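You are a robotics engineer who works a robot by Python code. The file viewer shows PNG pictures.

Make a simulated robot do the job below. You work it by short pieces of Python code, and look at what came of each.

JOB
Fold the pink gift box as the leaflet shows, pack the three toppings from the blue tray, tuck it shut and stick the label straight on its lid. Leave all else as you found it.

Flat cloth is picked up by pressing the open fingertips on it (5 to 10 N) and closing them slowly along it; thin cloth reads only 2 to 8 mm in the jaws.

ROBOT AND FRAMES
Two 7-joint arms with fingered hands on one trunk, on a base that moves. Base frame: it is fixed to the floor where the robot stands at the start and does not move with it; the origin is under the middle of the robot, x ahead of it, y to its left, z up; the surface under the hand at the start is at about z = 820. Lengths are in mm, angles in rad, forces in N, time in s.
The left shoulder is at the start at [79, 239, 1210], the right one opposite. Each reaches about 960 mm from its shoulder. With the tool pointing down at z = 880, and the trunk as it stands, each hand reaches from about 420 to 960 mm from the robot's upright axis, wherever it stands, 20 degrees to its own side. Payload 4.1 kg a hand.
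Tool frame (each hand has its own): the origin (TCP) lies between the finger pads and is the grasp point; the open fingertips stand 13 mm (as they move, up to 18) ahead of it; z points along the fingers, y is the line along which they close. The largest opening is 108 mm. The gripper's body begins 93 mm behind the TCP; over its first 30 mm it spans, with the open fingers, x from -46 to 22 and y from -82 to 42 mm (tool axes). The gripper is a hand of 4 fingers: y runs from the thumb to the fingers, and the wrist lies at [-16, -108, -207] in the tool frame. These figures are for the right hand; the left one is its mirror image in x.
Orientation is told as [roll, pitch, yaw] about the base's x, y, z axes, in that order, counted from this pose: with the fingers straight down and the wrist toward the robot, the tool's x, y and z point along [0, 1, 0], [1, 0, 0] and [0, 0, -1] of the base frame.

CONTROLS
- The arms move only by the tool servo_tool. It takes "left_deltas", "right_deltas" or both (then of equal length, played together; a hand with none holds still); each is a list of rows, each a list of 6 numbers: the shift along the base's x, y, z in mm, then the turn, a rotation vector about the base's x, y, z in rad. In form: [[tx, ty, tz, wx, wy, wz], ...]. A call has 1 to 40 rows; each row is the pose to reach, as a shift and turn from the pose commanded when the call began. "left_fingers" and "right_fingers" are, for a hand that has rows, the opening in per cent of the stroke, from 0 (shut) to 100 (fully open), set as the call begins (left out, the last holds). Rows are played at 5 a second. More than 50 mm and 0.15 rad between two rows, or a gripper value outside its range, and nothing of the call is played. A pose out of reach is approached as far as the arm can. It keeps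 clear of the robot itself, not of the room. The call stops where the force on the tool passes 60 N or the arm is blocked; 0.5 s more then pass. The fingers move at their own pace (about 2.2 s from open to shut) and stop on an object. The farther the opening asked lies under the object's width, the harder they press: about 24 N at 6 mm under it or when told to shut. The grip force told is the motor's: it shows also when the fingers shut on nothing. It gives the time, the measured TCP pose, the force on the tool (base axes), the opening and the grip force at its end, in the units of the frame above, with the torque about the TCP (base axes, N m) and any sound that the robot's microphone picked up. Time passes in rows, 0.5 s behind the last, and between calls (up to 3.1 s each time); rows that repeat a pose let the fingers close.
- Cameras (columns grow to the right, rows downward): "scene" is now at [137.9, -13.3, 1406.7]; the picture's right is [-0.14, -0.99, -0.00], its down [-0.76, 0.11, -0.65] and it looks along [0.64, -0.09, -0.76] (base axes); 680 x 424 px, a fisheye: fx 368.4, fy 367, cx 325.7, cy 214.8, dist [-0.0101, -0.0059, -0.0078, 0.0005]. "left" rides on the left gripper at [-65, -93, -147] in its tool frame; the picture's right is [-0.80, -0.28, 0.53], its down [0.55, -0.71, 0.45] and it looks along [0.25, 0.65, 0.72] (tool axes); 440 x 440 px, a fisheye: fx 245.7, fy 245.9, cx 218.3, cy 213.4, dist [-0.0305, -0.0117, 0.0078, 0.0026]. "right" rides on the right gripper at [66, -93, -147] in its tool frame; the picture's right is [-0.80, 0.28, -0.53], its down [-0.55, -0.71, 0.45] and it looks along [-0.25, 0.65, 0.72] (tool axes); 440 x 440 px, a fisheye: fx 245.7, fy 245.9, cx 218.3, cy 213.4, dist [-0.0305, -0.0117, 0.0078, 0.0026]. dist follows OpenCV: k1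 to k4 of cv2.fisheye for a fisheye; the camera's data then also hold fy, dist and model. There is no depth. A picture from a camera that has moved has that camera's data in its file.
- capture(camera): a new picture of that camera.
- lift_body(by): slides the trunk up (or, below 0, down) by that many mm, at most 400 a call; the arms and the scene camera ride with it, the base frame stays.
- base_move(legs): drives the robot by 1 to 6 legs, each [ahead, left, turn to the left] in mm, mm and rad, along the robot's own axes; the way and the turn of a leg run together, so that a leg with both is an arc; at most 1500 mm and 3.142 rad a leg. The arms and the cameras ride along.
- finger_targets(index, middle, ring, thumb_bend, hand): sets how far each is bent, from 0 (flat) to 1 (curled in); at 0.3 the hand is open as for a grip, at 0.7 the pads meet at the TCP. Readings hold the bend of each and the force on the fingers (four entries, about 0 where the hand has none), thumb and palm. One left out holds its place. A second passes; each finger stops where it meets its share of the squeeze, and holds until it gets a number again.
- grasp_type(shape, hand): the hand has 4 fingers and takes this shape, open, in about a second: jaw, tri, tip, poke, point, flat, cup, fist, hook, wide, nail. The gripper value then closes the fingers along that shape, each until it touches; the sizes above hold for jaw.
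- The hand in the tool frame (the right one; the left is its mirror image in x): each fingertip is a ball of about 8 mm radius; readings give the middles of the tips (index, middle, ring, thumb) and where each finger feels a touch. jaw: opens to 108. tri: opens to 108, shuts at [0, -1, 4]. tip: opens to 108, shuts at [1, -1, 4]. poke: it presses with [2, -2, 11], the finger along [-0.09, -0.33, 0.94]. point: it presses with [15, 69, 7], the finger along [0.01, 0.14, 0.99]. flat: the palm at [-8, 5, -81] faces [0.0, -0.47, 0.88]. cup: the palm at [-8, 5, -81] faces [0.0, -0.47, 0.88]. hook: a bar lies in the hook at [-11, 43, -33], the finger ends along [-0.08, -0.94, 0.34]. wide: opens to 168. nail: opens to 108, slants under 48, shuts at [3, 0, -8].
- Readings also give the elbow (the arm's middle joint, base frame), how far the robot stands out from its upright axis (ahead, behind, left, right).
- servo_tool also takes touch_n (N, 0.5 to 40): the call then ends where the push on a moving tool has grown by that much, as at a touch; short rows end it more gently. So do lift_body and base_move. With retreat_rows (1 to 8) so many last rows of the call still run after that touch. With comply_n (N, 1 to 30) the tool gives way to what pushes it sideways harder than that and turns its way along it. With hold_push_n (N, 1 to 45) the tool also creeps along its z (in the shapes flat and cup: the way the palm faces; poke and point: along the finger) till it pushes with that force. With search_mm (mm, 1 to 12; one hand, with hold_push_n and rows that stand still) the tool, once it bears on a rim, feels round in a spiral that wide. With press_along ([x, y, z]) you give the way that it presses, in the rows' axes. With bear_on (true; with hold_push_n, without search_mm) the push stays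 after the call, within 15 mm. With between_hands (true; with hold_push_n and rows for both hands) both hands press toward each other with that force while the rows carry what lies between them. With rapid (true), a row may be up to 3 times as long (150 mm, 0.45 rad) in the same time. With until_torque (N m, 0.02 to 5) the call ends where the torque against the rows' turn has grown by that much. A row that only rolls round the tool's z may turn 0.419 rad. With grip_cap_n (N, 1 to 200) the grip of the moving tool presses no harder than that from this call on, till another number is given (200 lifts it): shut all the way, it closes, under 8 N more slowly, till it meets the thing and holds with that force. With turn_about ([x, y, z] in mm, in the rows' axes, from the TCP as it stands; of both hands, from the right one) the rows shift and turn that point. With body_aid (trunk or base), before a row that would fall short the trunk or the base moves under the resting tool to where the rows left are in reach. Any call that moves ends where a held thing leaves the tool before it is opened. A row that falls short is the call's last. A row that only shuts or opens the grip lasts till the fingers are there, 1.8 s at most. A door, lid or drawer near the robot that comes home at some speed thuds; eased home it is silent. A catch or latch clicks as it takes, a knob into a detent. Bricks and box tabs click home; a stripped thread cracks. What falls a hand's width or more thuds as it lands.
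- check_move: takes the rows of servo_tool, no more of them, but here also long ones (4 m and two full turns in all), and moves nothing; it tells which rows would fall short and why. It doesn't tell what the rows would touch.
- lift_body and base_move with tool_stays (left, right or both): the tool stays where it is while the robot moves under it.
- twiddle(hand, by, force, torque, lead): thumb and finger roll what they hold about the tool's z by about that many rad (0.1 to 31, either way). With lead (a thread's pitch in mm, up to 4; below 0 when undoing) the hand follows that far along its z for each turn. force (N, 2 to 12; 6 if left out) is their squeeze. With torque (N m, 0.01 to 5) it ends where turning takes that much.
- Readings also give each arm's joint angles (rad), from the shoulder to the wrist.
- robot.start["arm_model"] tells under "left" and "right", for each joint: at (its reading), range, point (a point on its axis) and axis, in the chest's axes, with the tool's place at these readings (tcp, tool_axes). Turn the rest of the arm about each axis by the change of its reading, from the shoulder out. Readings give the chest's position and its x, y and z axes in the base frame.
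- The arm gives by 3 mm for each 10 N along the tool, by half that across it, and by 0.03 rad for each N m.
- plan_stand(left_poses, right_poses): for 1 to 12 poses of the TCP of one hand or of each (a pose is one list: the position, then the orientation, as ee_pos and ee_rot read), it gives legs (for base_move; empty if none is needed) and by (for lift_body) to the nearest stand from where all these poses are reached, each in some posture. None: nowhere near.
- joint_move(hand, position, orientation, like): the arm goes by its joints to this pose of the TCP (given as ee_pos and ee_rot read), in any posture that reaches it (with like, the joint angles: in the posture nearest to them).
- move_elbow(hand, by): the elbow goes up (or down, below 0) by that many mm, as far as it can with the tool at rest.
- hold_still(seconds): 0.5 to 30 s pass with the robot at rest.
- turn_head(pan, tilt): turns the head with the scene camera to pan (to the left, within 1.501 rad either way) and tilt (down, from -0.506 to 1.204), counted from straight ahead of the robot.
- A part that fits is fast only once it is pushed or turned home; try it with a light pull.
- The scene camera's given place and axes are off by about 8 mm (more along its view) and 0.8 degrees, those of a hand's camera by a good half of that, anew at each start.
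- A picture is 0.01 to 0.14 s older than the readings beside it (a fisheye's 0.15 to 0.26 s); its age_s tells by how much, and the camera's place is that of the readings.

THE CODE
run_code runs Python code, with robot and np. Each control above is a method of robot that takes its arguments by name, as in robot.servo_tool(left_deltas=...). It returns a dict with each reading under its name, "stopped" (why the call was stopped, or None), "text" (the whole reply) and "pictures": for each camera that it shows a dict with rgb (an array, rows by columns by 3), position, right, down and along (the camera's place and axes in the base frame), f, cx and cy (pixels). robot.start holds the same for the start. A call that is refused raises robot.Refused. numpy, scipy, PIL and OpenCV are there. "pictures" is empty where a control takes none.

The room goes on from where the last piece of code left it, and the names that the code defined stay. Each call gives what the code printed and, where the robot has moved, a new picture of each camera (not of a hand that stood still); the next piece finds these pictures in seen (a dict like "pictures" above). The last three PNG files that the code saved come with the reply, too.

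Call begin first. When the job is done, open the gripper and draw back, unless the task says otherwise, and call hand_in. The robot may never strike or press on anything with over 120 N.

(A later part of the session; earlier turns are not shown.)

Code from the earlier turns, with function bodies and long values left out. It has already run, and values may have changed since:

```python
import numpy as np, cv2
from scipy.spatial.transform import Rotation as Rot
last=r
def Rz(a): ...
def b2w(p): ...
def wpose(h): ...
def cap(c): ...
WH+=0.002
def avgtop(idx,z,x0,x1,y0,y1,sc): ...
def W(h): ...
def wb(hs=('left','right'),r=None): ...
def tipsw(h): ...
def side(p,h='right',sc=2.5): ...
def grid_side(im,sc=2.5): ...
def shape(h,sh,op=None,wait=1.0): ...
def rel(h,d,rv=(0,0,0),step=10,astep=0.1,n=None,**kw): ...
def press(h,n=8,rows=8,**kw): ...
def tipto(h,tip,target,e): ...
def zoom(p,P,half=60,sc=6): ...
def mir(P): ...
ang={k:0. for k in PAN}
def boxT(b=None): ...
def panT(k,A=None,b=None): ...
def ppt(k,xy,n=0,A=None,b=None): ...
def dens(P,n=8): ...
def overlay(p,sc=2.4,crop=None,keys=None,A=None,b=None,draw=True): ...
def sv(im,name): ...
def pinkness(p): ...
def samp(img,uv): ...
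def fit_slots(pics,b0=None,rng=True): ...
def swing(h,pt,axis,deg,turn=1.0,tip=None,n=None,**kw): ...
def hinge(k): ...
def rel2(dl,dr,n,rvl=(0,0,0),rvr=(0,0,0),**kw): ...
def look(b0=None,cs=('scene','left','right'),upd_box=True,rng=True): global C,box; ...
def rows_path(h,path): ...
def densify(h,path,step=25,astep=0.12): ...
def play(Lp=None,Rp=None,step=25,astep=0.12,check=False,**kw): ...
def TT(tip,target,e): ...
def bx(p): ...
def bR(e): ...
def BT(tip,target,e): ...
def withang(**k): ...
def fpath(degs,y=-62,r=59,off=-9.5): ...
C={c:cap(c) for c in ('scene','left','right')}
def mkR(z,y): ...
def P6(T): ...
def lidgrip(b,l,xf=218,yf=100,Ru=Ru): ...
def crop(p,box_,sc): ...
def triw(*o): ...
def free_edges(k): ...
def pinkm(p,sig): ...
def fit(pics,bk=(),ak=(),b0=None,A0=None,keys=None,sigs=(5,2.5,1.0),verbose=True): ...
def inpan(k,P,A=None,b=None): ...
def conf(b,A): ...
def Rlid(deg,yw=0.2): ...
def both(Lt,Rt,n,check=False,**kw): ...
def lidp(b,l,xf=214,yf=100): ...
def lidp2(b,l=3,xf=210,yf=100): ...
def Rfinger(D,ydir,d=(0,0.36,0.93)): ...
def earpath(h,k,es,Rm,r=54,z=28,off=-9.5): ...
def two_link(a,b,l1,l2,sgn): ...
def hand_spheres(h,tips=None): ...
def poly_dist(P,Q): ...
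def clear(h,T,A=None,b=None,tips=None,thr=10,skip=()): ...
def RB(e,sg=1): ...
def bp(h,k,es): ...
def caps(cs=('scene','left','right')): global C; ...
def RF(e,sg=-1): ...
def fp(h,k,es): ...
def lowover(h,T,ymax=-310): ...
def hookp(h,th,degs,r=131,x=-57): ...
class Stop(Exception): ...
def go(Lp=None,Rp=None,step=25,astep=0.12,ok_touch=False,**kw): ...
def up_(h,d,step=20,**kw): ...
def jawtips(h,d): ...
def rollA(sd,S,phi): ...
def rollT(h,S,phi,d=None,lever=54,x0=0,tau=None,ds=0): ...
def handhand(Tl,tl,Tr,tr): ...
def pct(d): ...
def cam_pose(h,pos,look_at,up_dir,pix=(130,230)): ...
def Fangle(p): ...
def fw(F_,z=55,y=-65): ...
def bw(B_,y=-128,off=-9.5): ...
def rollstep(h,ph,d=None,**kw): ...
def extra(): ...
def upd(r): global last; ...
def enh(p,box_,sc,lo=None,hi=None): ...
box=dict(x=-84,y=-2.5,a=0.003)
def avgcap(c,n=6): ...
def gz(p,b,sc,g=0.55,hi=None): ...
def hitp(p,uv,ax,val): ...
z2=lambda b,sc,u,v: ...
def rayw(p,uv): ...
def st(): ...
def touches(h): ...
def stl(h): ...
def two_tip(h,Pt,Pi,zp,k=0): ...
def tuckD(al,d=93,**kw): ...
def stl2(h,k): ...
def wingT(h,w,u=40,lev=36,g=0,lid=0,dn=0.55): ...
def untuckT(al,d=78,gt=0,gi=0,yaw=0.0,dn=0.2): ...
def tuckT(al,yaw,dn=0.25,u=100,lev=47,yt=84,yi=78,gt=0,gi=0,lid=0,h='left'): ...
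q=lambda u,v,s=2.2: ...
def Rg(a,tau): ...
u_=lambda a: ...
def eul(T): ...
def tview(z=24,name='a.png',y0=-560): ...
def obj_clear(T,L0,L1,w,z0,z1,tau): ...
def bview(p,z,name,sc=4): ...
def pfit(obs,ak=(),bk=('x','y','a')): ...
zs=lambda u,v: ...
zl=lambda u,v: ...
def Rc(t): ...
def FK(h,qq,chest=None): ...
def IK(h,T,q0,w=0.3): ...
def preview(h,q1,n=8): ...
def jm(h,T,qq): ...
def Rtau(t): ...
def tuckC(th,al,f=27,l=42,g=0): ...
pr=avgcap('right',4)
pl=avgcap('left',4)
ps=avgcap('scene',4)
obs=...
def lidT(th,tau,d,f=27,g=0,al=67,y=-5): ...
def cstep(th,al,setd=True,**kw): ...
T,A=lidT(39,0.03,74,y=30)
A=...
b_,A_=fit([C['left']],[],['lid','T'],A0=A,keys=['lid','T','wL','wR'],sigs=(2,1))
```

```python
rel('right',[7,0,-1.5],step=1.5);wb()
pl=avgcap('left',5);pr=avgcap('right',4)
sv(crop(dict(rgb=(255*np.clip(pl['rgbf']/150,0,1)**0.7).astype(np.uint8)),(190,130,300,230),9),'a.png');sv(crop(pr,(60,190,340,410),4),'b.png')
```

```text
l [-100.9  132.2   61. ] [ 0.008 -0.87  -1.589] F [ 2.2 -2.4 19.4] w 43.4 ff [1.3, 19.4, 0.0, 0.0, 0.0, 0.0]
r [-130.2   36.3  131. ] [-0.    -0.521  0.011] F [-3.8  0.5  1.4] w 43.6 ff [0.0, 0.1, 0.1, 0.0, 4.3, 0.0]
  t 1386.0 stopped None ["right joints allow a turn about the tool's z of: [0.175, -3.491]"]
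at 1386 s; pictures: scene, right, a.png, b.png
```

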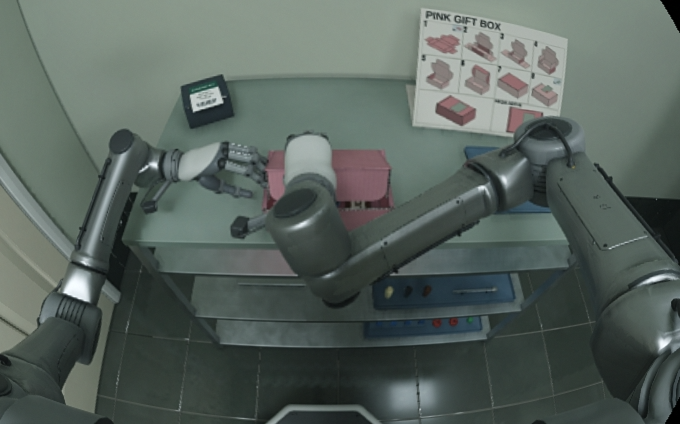

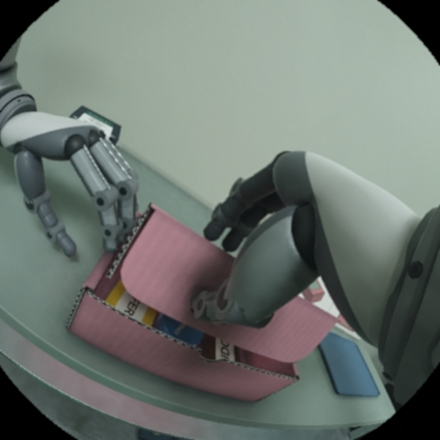

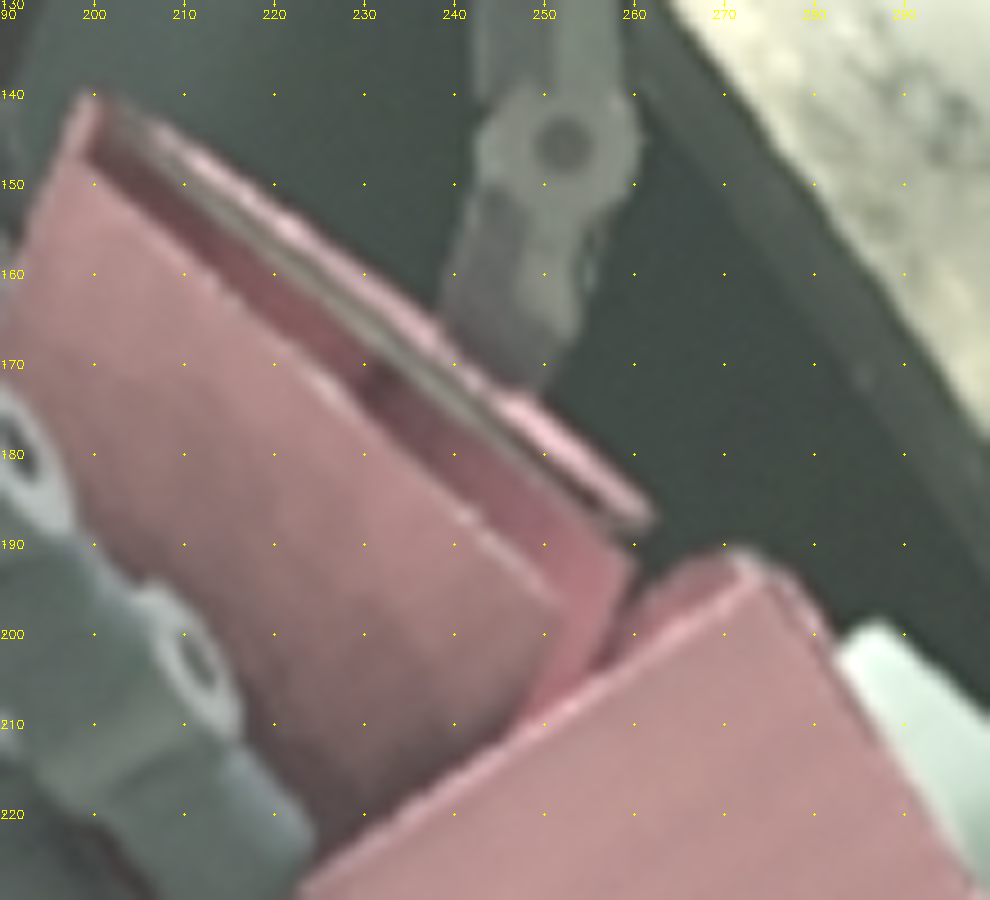

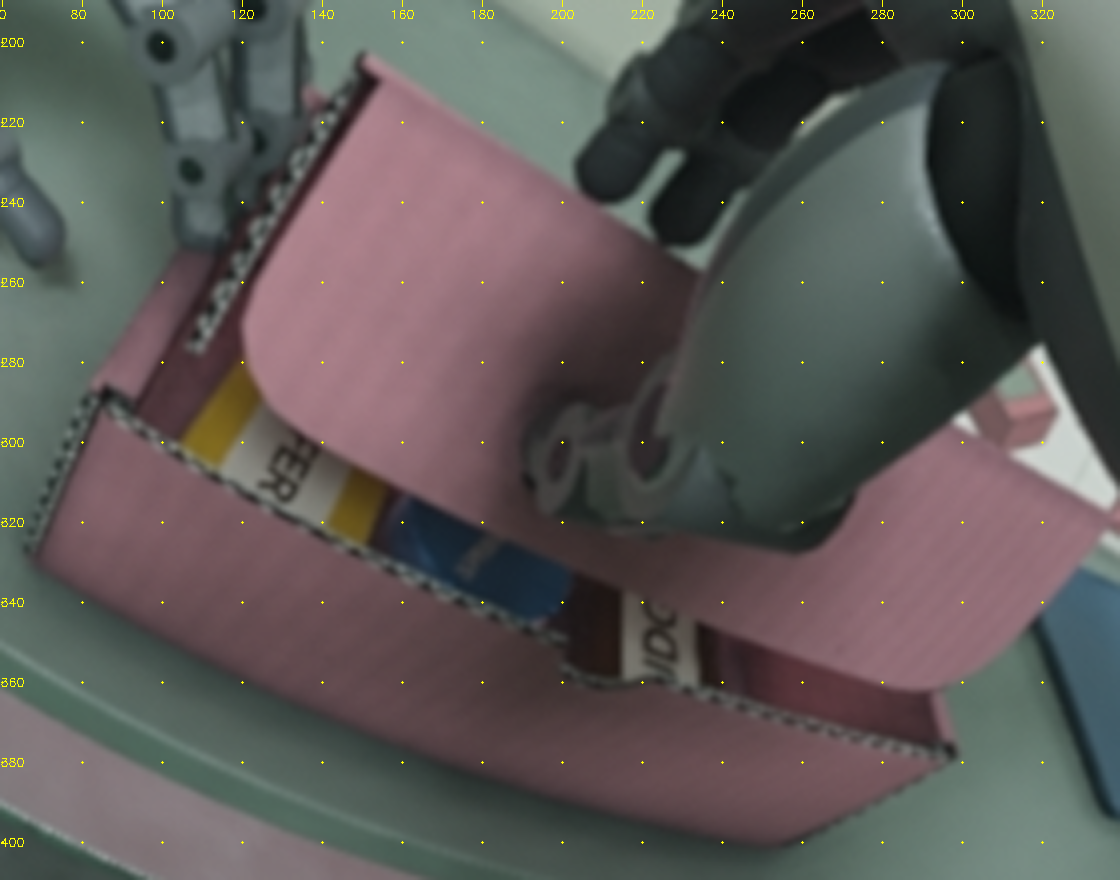

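```python
def about_hinge(T,deg):
    c=bx([74.5,0,70.5]);ax=Rz(box['a'])@np.array([0,-1,0.]);Rm=Rot.from_rotvec(ax*np.radians(deg)).as_matrix()
    return (c+Rm@(T[0]-c),Rm@T[1])
def swing_(deg,n=5,**kw):
    p,Rm=wpose('right');rows=[]
    for i in range(n):
        T=about_hinge((p,Rm),deg*(i+1)/n);rows.append(list(Rz(WH)@(T[0]-p))+list(Rz(WH)@Rot.from_matrix(T[1]@Rm.T).as_rotvec()))
    upd(robot.servo_tool(right_deltas=rows,**kw))
print(np.round(inpan('base',tipsw('right')),1),np.round(about_hinge(wpose('right'),8)[0]-wpose('right')[0],1))
for i in range(2):
    swing_(4,touch_n=5);print(last['right_finger forces'],np.round(Rz(-WH)@last['right_contact_force'],1),np.round(inpan('base',tipsw('right'))[[1,3]],1).tolist(),last['stopped'])
    if last['stopped']: break
upd(robot.hold_still(seconds=0.5));pl=avgcap('left',5);pr=avgcap('right',4)
sv(crop(dict(rgb=(255*np.clip(pl['rgbf']/150,0,1)**0.7).astype(np.uint8)),(190,130,300,230),9),'a.png');sv(crop(pr,(60,170,340,390),4),'b.png')
```

```text
[[-14.1  48.5 139.6]
 [-14.1  29.6 140.2]
 [-14.8  11.6 144.8]
 [-66.1  37.4 112.5]] [ -7.3  -0.1 -16.7]
[0.0, 0.0, 0.0, 0.1, 3.3, 0.1] [-2.9 -1.1  2.4] [[-18.7, 30.2, 133.6], [-66.8, 38.9, 102.8]] None
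[0.1, 0.0, 0.0, 0.1, 2.9, 0.1] [-2.8  0.2  2.1] [[-23.7, 30.0, 127.5], [-70.1, 38.8, 91.9]] None
at 1389 s; pictures: scene, right, a.png, b.png
```

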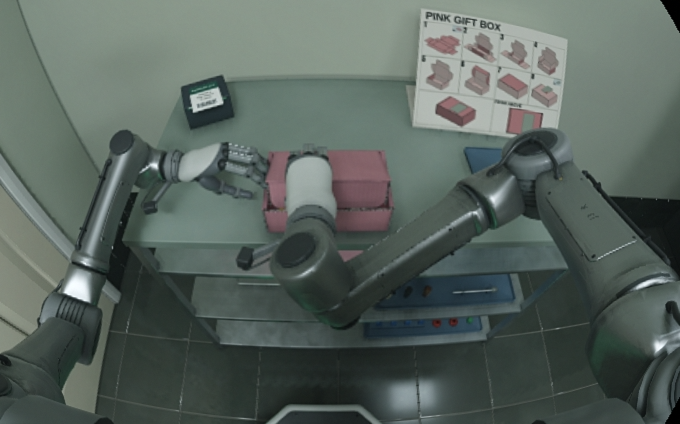

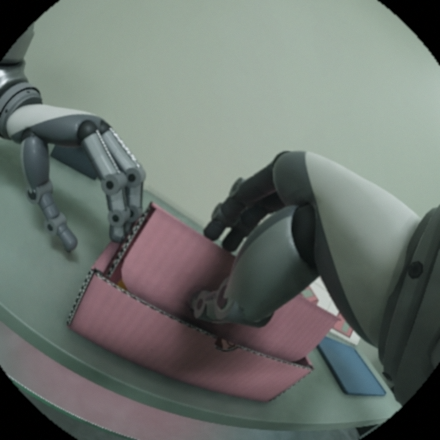

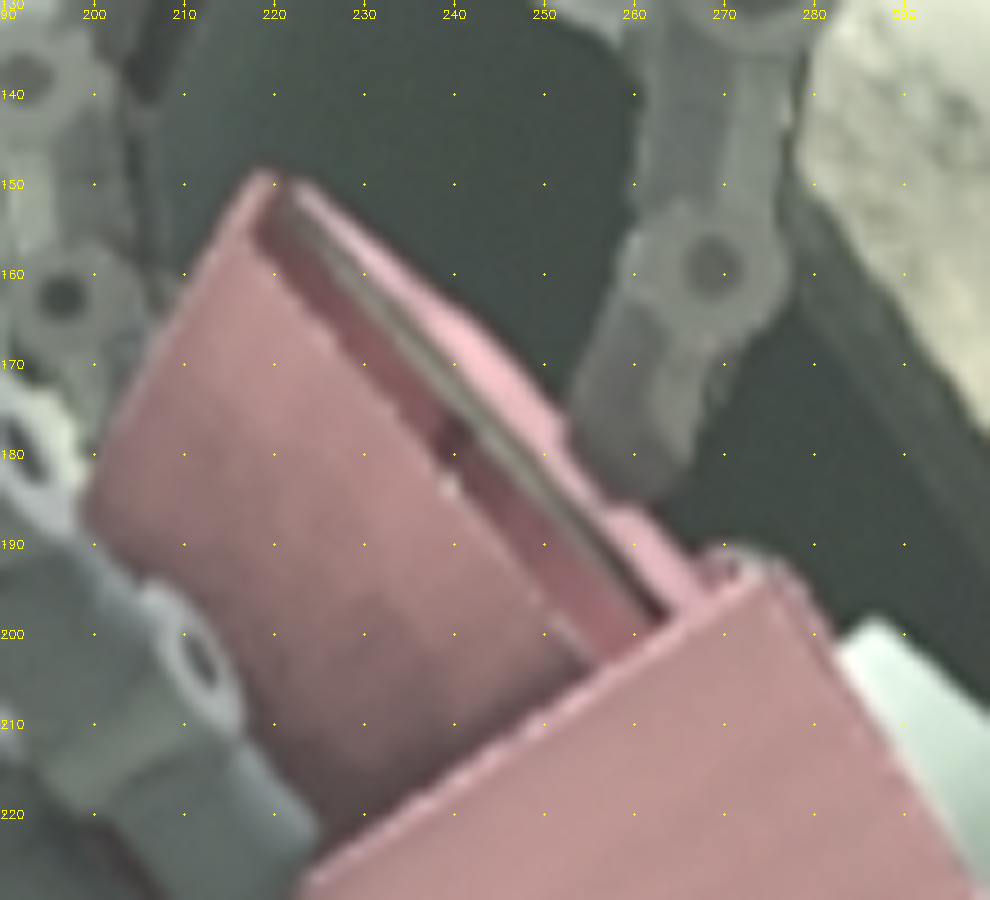

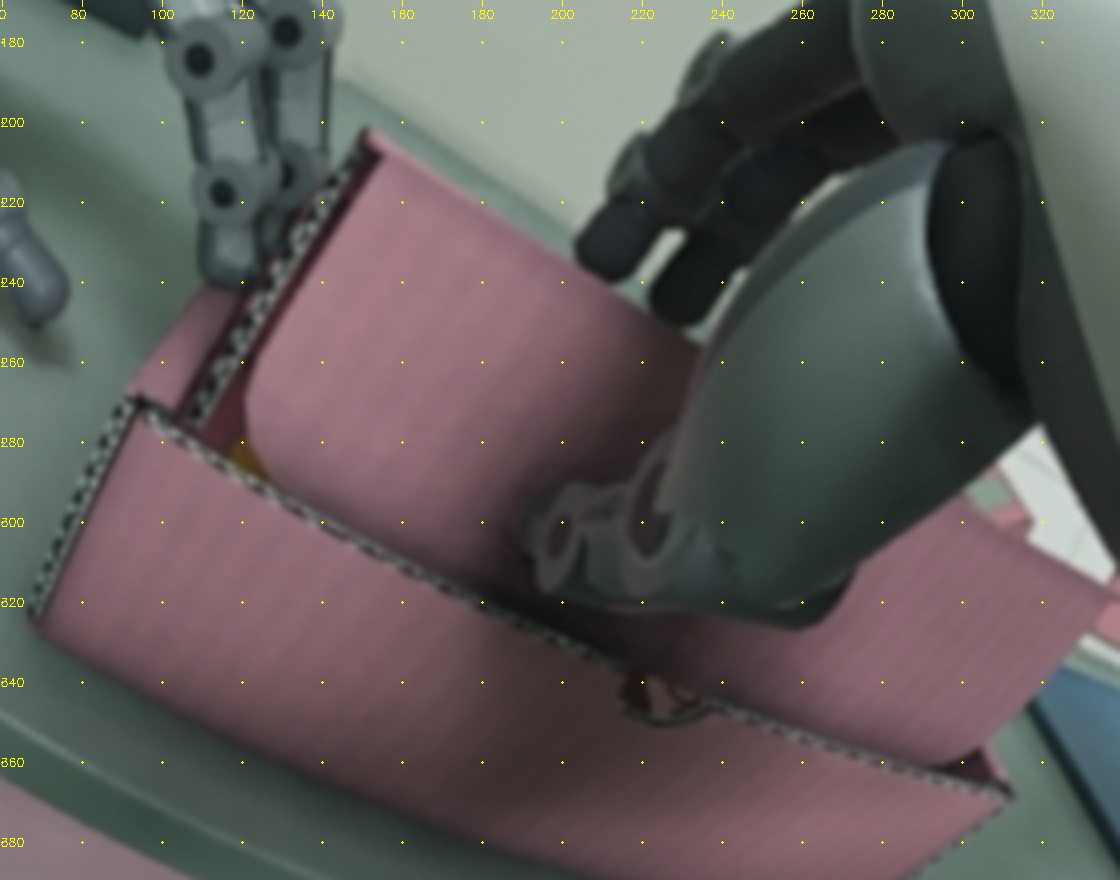

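```python
swing_(3,touch_n=5);print(last['right_finger forces'],np.round(Rz(-WH)@last['right_contact_force'],1),np.round(inpan('base',tipsw('right'))[[1,3]],1).tolist(),last['stopped'])
for i in range(6):
    p,Rm=wpose('right');c=tipsw('right')[3];Q=Rot.from_rotvec(Rz(box['a'])@np.array([0,1,0.])*0.07).as_matrix()
    rel('right',c+Q@(p-c)-p,Rz(box['a'])@np.array([0,0.07,0]),n=2)
    print(last['right_finger forces'],np.round(Rz(-WH)@last['right_contact_force'],1),np.round(inpan('base',tipsw('right'))[[1,3]],1).tolist(),last['stopped'])
    if sum(last['right_finger forces'][:3])>0.7: break
upd(robot.hold_still(seconds=0.5));pl=avgcap('left',5);pr=avgcap('right',4)
sv(crop(dict(rgb=(255*np.clip(pl['rgbf']/150,0,1)**0.7).astype(np.uint8)),(190,130,300,230),9),'a.png');sv(crop(pr,(60,170,340,390),4),'b.png')
```

```text
[0.0, 0.0, 0.0, 0.1, 3.1, 0.0] [-3.9  0.   1.7] [[-27.1, 29.5, 122.9], [-71.6, 38.2, 84.9]] None
[0.1, 0.1, 0.1, 0.0, 3.0, 0.0] [-3.1  1.  -0.1] [[-24.3, 29.4, 118.6], [-71.4, 36.6, 84.4]] None
[0.4, 0.6, 0.0, 0.0, 2.3, 0.1] [-2.5  0.7 -0.1] [[-20.0, 29.4, 116.6], [-71.7, 37.0, 85.1]] None
at 1393 s; pictures: scene, right, a.png, b.png
```

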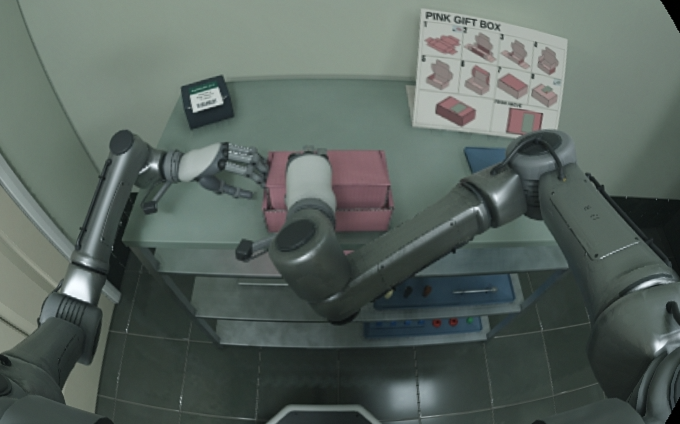

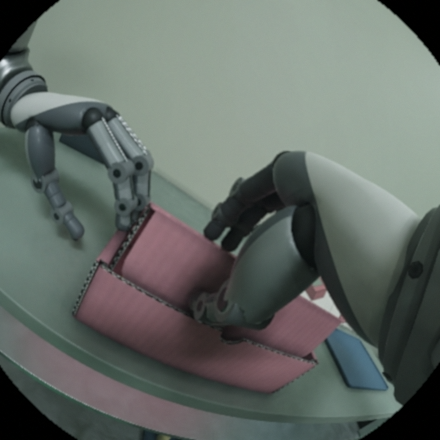

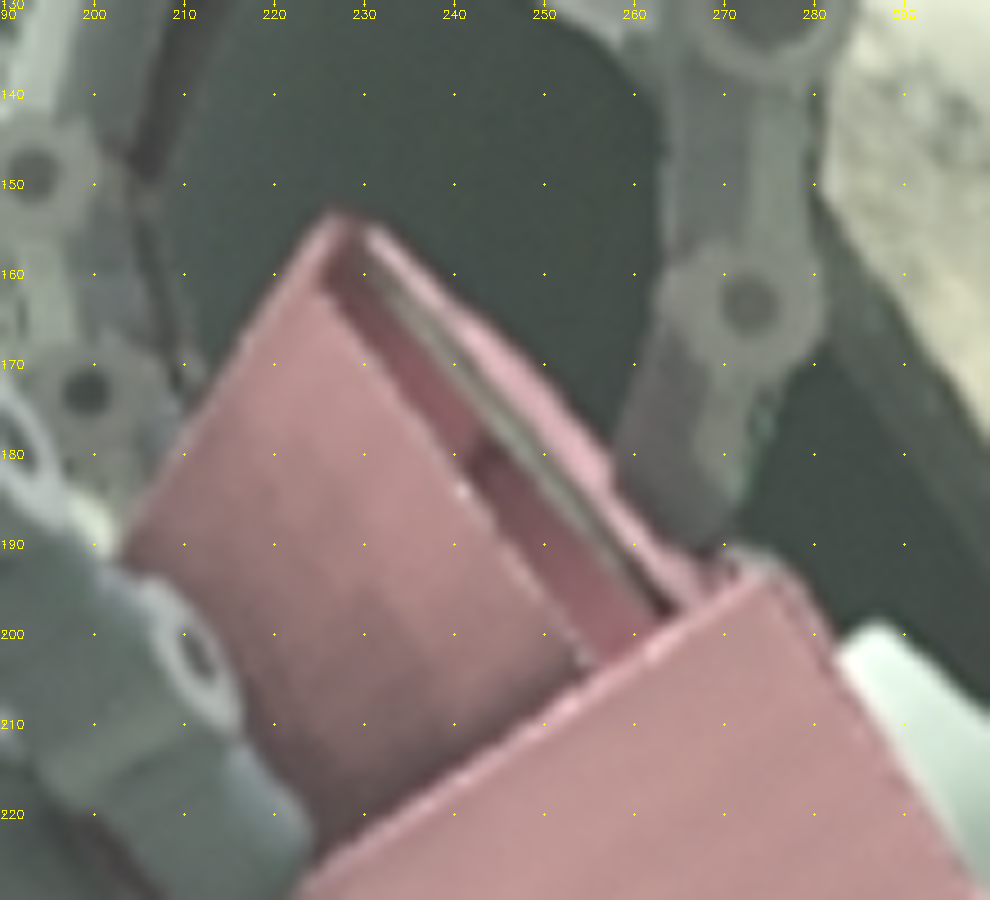

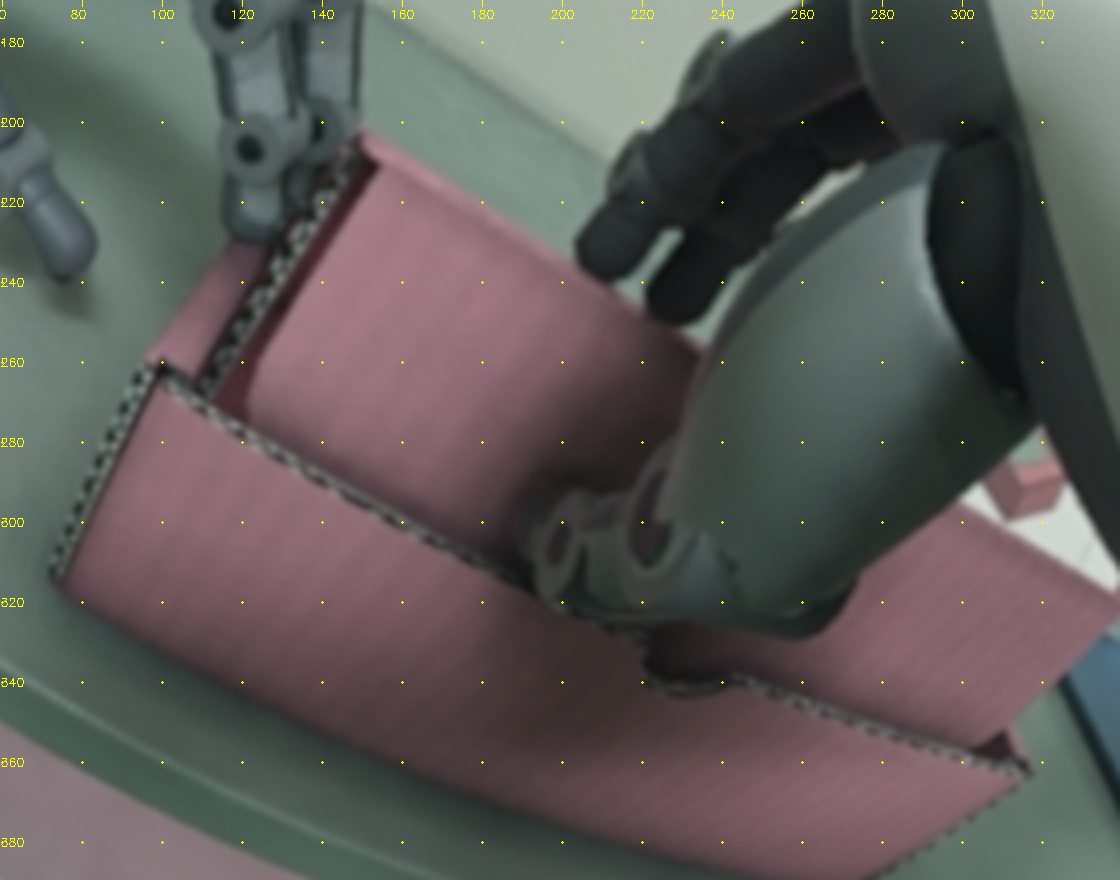

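```python
def rs(): print(last['right_finger forces'],np.round(Rz(-WH)@last['right_contact_force'],1),np.round(Rz(-WH)@last['left_contact_force'],1),np.round(inpan('base',tipsw('right'))[[1,3]],1).tolist(),last['stopped'])
for i in range(3):
    p,Rm=wpose('right');c=tipsw('right')[:2].mean(0);Q=Rot.from_rotvec(Rz(box['a'])@np.array([0,1,0.])*0.12).as_matrix()
    rel('right',c+Q@(p-c)-p+[-0.3,0,-1.0],Rz(box['a'])@np.array([0,0.12,0]),n=3);rs()
upd(robot.finger_targets(thumb_bend=0.3,hand='right'));rs()
for i in range(4):
    f=inpan('base',tipsw('right')[1]);c=np.array([74.5,0,70.5]);Q=Rot.from_rotvec([0,-np.radians(4),0]).as_matrix()
    rel('right',Rz(box['a'])@(c+Q@(f-c)-f),step=2,touch_n=7);rs()
    if last['stopped']: break
caps();sv(crop(C['right'],(60,170,340,390),4),'b.png');sv(crop(C['left'],(170,130,330,290),6),'a.png')
```

```text
[0.4, 1.5, 0.3, 0.0, 2.1, 0.0] [-0.2  1.2  2.2] [ 1.  -1.7 19. ] [[-20.3, 29.7, 114.7], [-73.5, 37.3, 90.6]] None
  >> stopped in row 3 (right hand) the held thing left the tool; the commanded pose is now the measured one
[0.1, 1.6, 0.0, 0.0, 0.0, 0.1] [0.3 0.7 0.9] [ 1.  -1.9 20. ] [[-19.9, 28.0, 112.3], [-77.2, 36.8, 95.1]] stopped in row 3 (right hand): the held thing left the tool; the commanded pose is now the measured one
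[0.0, 2.1, 0.0, 0.1, 0.0, 0.1] [ 0.6 -0.4  1. ] [-0.2 -1.2 20.1] [[-21.9, 29.5, 111.6], [-80.0, 36.1, 101.5]] None
[0.0, 1.8, 0.0, 0.1, 0.0, 0.0] [0.1 0.6 1.3] [-0.8 -0.3 20.2] [[-20.7, 29.9, 112.7], [-108.8, 33.2, 95.7]] None
[0.0, 2.1, 0.0, 0.0, 0.0, 0.0] [ 1.1 -1.1  2.4] [ 0.8 -0.3 19.6] [[-24.2, 30.5, 104.5], [-112.3, 33.7, 87.5]] None
[0.1, 1.9, 0.0, 0.0, 0.0, 0.1] [ 0.3 -1.   2.6] [-1.  -0.1 19.3] [[-26.0, 29.6, 97.5], [-114.2, 32.9, 80.5]] None
[0.0, 1.7, 0.0, 0.0, 0.1, 0.1] [ 0.7 -1.1  1.9] [-2.6 -0.1 19. ] [[-27.9, 28.8, 91.5], [-116.0, 32.0, 74.5]] None
[0.0, 1.6, 0.0, 0.1, 0.0, 0.0] [ 0.5 -0.6  1.8] [-0.3 -0.2 19. ] [[-28.3, 28.8, 86.1], [-116.3, 32.0, 67.2]] None
at 1403 s; pictures: scene, right, b.png, a.png
```

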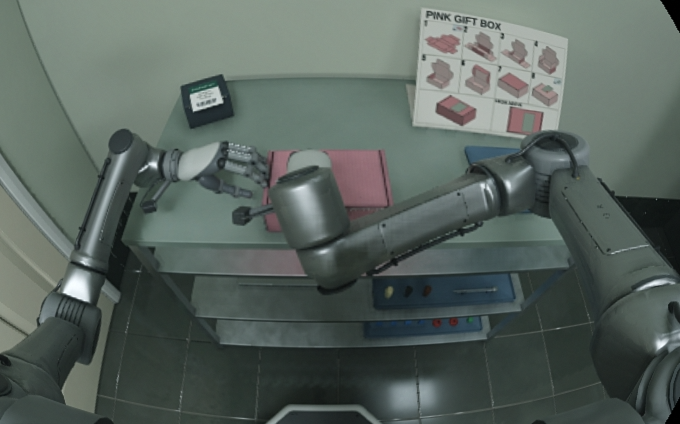

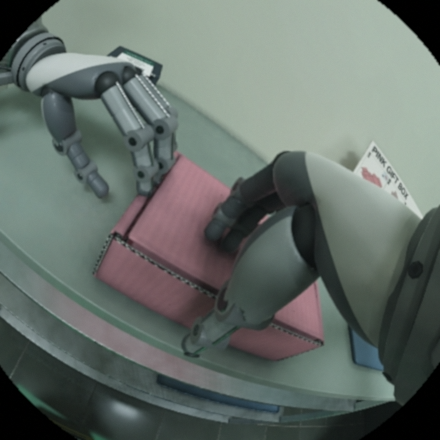

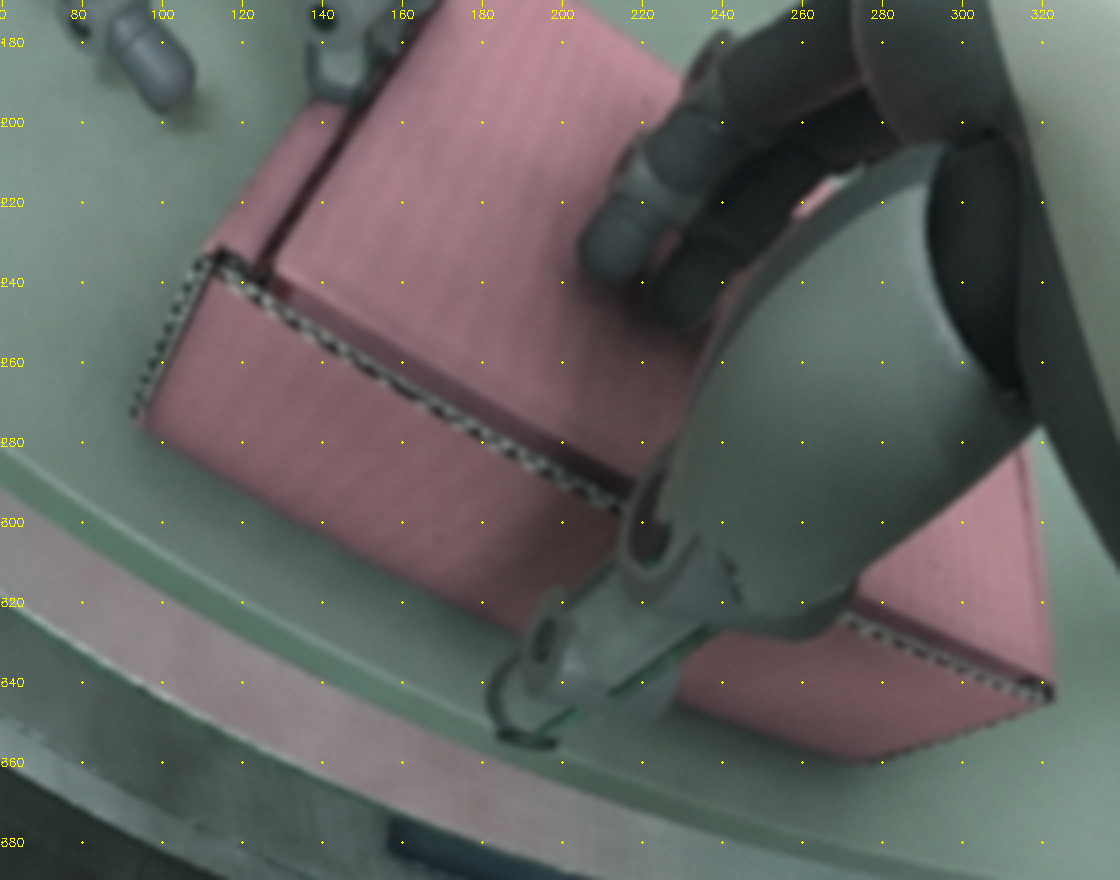

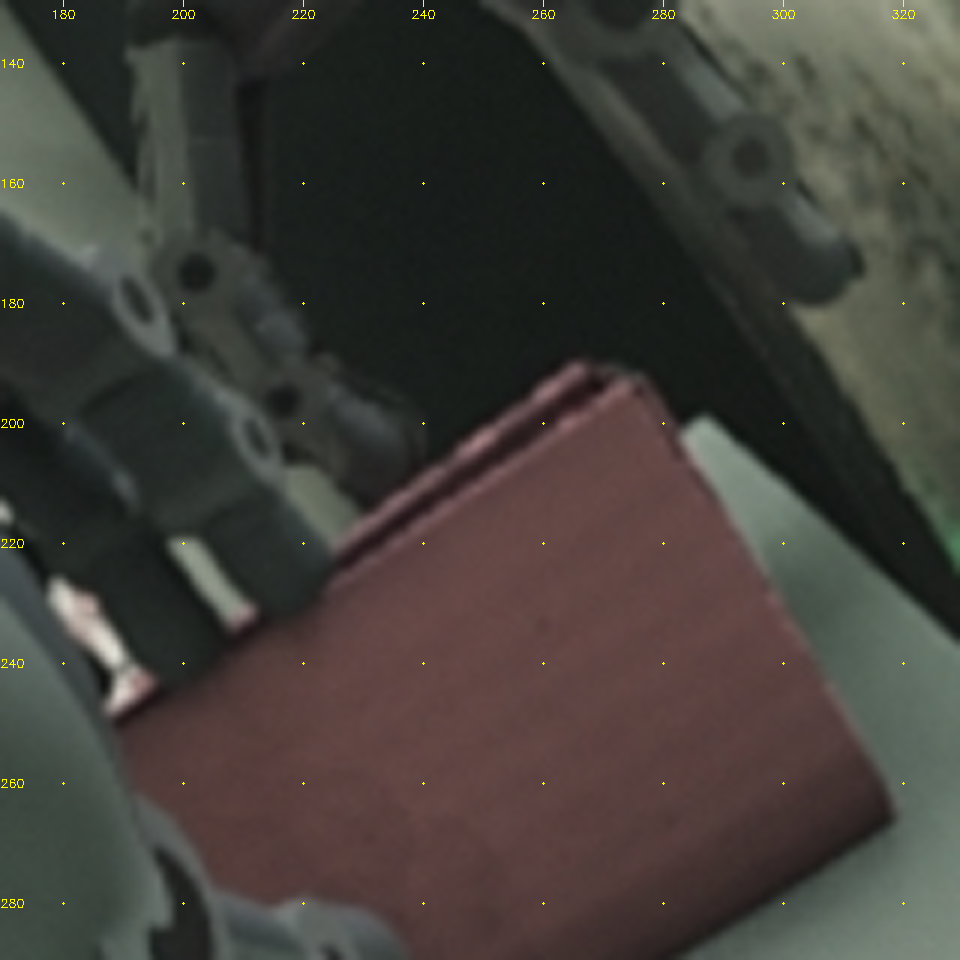

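```python
for i in range(6):
    rel('right',[0,0,-2.5],n=2);rs()
    if last['right_contact_force'][2]>7: break
pl=avgcap('left',4);a=crop(pl,(200,160,320,260),6)
rel('right',[0,0,25],step=3);rs();upd(robot.hold_still(seconds=3))
pl=avgcap('left',4);b=crop(pl,(200,160,320,260),6);sv(np.hstack([a,b]),'a.png')
pr=avgcap('right',4);sv(crop(pr,(60,170,340,390),4),'b.png')
```

```text
[0.1, 1.7, 0.1, 0.0, 0.1, 0.1] [-0.2 -0.2  1.8] [-0.6 -1.  19.2] [[-28.0, 28.9, 83.0], [-115.9, 32.1, 64.1]] None
[0.0, 1.4, 0.1, 0.0, 0.0, 0.1] [ 0.6 -0.1  0.8] [-0.7  0.6 18.4] [[-28.3, 29.8, 79.8], [-116.4, 33.2, 62.5]] None
[0.0, 2.9, 0.0, 0.0, 0.0, 0.1] [-0.2  0.6  2.8] [ 1.3  0.1 18.9] [[-30.5, 30.2, 78.1], [-116.7, 33.7, 60.1]] None
[0.1, 6.3, 0.0, 0.0, 0.0, 0.0] [ 1.1 -0.2  5.9] [ 1.1  1.  19.3] [[-28.6, 28.4, 77.7], [-116.9, 32.2, 58.4]] None
[0.1, 9.1, 0.0, 0.0, 0.1, 0.0] [0.3 1.  8.3] [ 1.3 -0.2 19.1] [[-29.4, 30.8, 76.9], [-115.5, 33.9, 58.4]] None
[0.1, 0.0, 0.0, 0.0, 0.0, 0.0] [0.  0.  0.3] [-0.4  0.5 18.9] [[-29.8, 29.2, 96.2], [-116.8, 32.4, 79.6]] None
at 1412 s; pictures: scene, right, a.png, b.png
```

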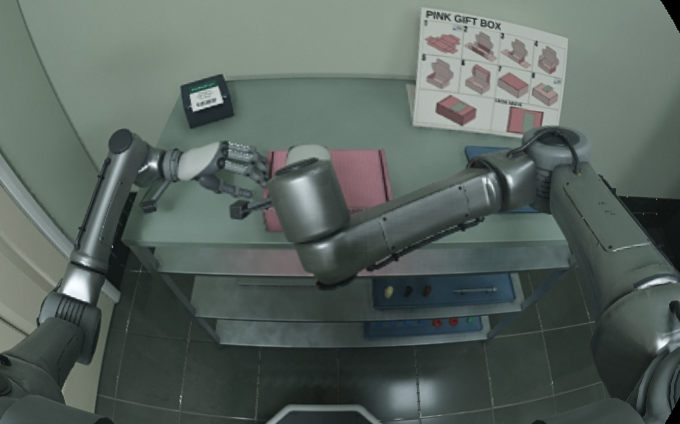

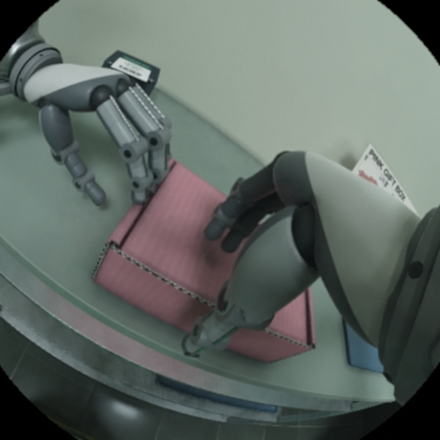

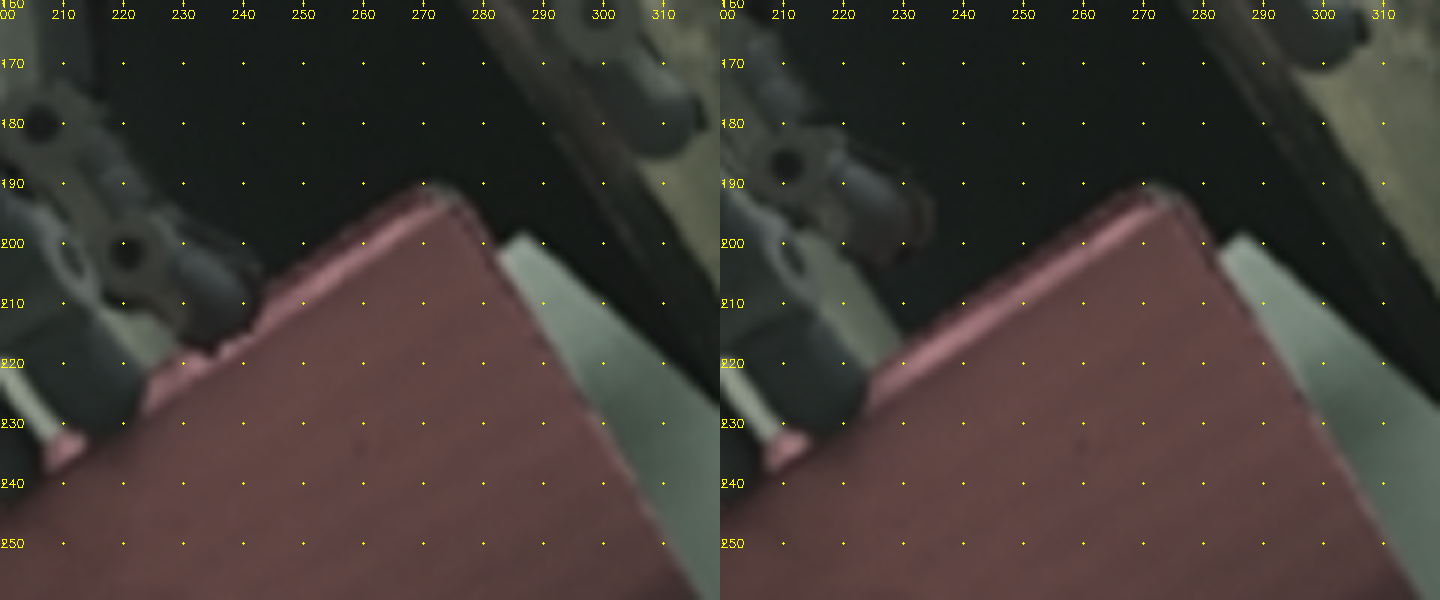

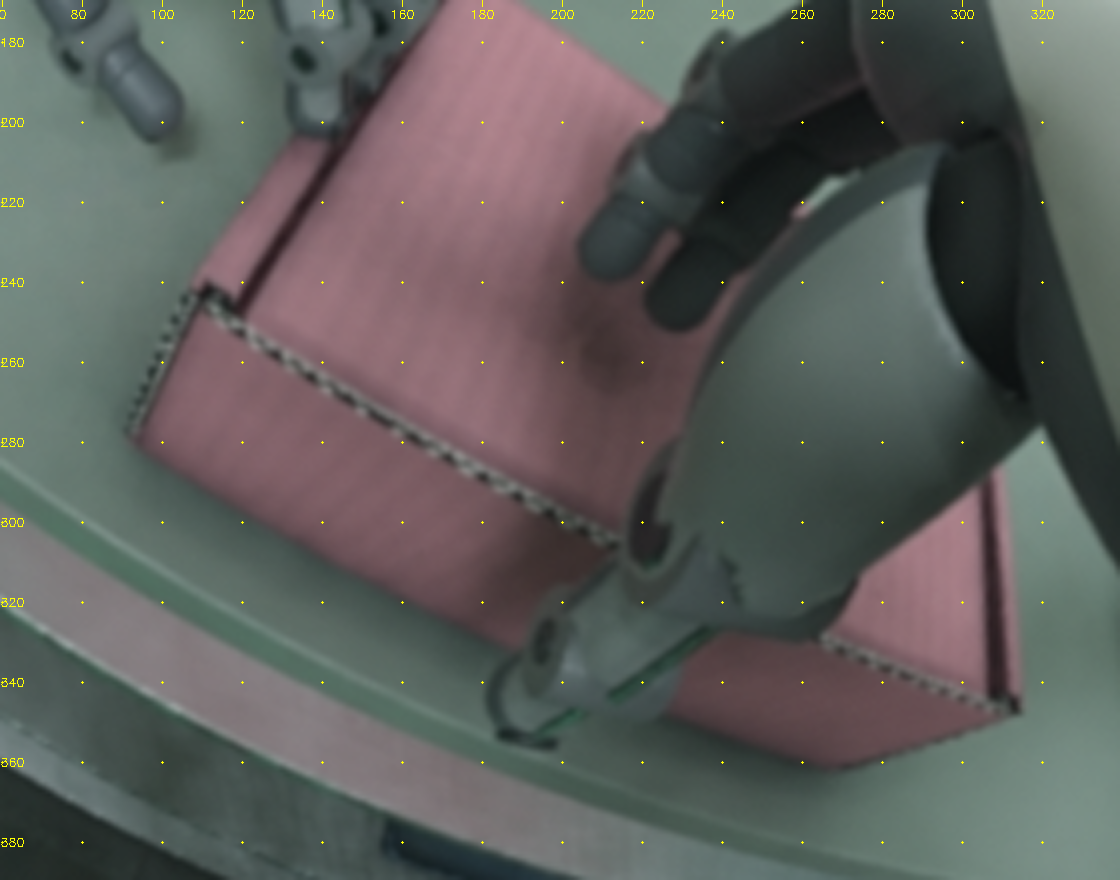

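```python
rel('left',[0,0,20],step=4); wb()
rel('left',[0,0,40],step=10); wb()
up_('right',[0,0,60],step=12); wb()
print(tipsw('left').round(0), tipsw('right').round(0))
```

```text
l [-101.6  133.5   72.1] [-1.000e-03 -8.520e-01 -1.586e+00] F [-0.5 -0.7  0.1] w 39.4 ff [0.1, 0.1, 0.0, 0.1, 0.1, 0.0]
r [-146.3   37.4   96.2] [-0.003 -0.217  0.006] F [ 0.2 -0.5  0.1] w 77.0 ff [0.0, 0.1, 0.1, 0.0, 0.0, 0.0]
  t 1413.3 stopped None ["left joints allow a turn about the tool's z of: [2.094, -3.665]"]
l [-100.9  132.9  112.4] [ 0.    -0.852 -1.586] F [ 0.1 -0.2 -0.4] w 42.3 ff [0.1, 0.0, 0.0, 0.1, 0.1, 0.0]
r [-146.3   37.3   95.9] [-0.003 -0.217  0.006] F [-0.1  0.2  0.4] w 77.0 ff [0.0, 0.0, 0.0, 0.1, 0.1, 0.1]
  t 1414.5 stopped None ["left joints allow a turn about the tool's z of: [2.269, -3.491]"]
l [-101.2  133.   111.9] [-1.000e-03 -8.520e-01 -1.586e+00] F [0.6 1.  0.2] w 42.3 ff [0.1, 0.1, 0.0, 0.1, 0.1, 0.0]
r [-148.6   36.4  155.2] [-0.003 -0.217  0.006] F [ 0.2 -0.3 -0.3] w 77.0 ff [0.1, 0.0, 0.0, 0.1, 0.0, 0.1]
  t 1415.9 stopped None ["right joints allow a turn about the tool's z of: [0.873, -1.745]"]
[[-110.  111.  131.]
 [ -91.  111.  131.]
 [ -74.  113.  135.]
 [-100.  151.   87.]] [[-120.   46.  157.]
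 [-120.   27.  156.]
 [-119.    8.  161.]
 [-207.   29.  140.]]
at 1416 s; pictures: scene, right, left
```

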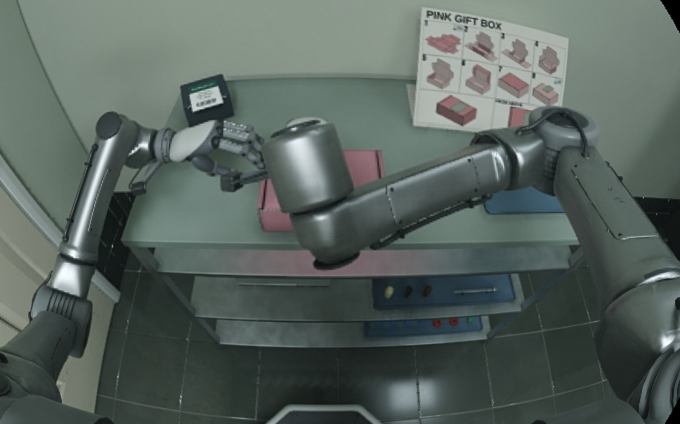

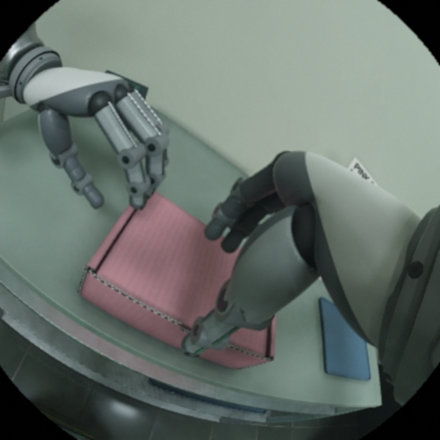

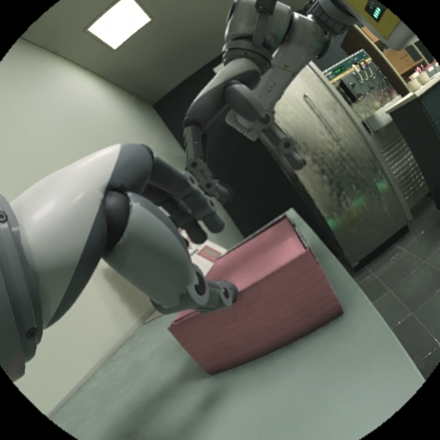

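```python
print(last['left_joint angles'],last['right_joint angles'])
print(np.round(b2w(last['left_elbow'])),np.round(b2w(last['right_elbow'])))
p,Rm=wpose('right')
pl,Rl=wpose('left')
Rp=[(p+[0,-40,40],Rm),(np.array([-200,-200,230.]),Rm)]
Lp=[(pl+[0,15,40],Rl),(np.array([-130,200,200.]),Rl)]
print(play(Lp,Rp,check=True))
```

```text
[0.447, 0.55, -0.101, 1.646, 2.023, -1.361, -1.115] [1.243, 0.51, -1.436, 2.262, 0.415, -1.866, 1.862]
[-418.  420.  113.] [-236. -314.  305.]
right hand would fall short: row 7, 8, 9, 10, 11, 12 (row 7: joint 4, 6 at its end (1 is at the shoulder); short by 9.0 mm and 0.0 rad; another posture of the arm reaches the last pose; with body_aid the robot looks for a place from which the rows are in reach)
at 1416 s; pictures: scene
```

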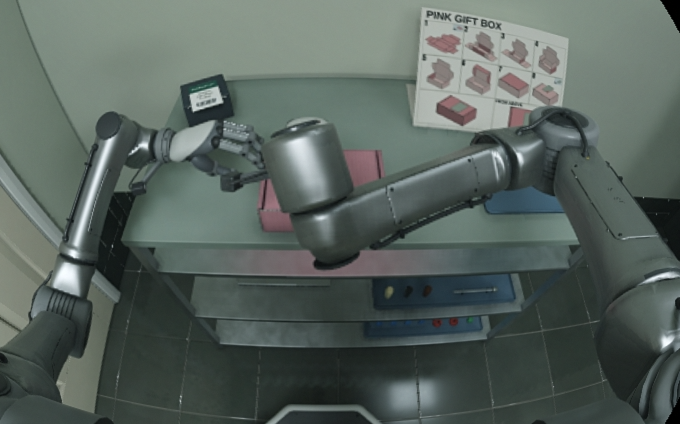

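```python
Rp=[(p+[0,-40,40],Rm),(np.array([-140,-80,220.]),Rm)]
print(play(Lp,Rp,check=True))
go(Lp,Rp)
T=(np.array([-150,-230,220.]),Rtau(0.6))
q1,e=IK('right',T,np.array([0.3,0.9,0.1,2.1,1.4,-1.3,-0.2]));print(q1.round(2),e)
preview('right',q1)
```

```text
every row is in reach
[ 0.35 -0.39  0.08  2.5  -0.28 -1.53 -0.31] 16.725215157012386
  tcp [-142.  -79.  222.] elbow [-275. -434.  360.] wrist [-293.  -96.  401.]
  tcp [-157.  -14.  251.] elbow [-266. -395.  303.] wrist [-310.  -77.  416.]
  tcp [-167.   27.  289.] elbow [-270. -355.  247.] wrist [-322.  -74.  433.]
  tcp [-165.   39.  330.] elbow [-287. -312.  195.] wrist [-327.  -86.  445.]
  tcp [-152.   21.  360.] elbow [-314. -268.  149.] wrist [-326. -109.  448.]
  tcp [-132.  -22.  370.] elbow [-349. -222.  112.] wrist [-322. -140.  439.]
  tcp [-114.  -86.  350.] elbow [-390. -176.   85.] wrist [-320. -175.  415.]
  tcp [-112. -158.  297.] elbow [-434. -129.   70.] wrist [-325. -209.  379.]
  tcp [-137. -227.  217.] elbow [-479.  -83.   68.] wrist [-340. -237.  333.]
at 1418 s; pictures: scene, right, left
```

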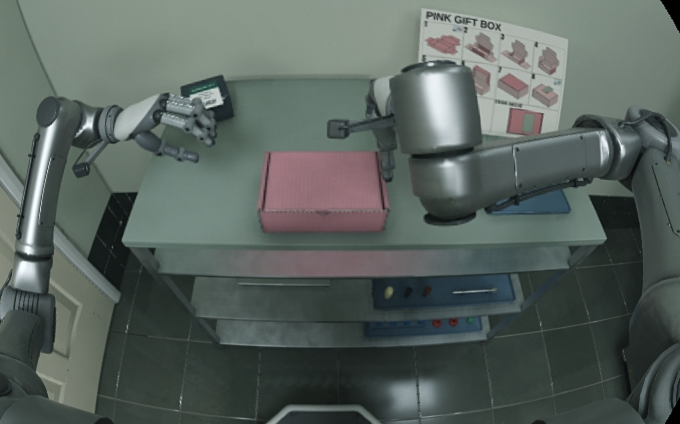

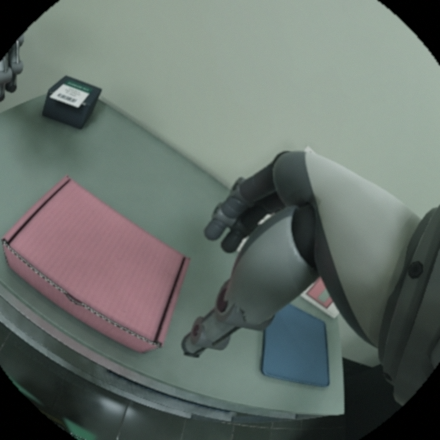

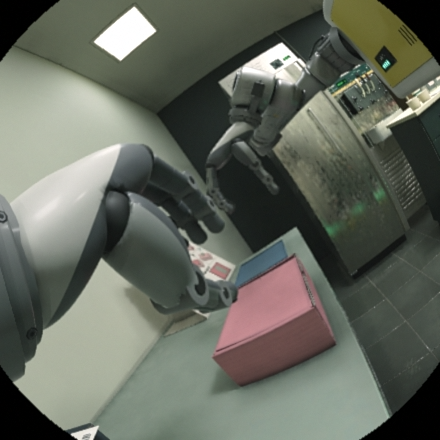

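```python
S=avgcap('scene',6); R_=avgcap('right',6)
sv(gz(S,(240,135,410,245),6,g=0.8),'a.png')
sv(gz(S,(470,60,580,145),9,g=1.0),'b.png')
sv(gz(R_,(0,160,200,360),5,g=0.8),'c.png')
import os; print(sorted(os.listdir('.')))
```

```text
['.link', '.mark', '.new', '.shown', 'a.png', 'b.png', 'c.png', 'now.json', 'pics', 'printed.txt']
at 1418 s; pictures: a.png, b.png, c.png
```

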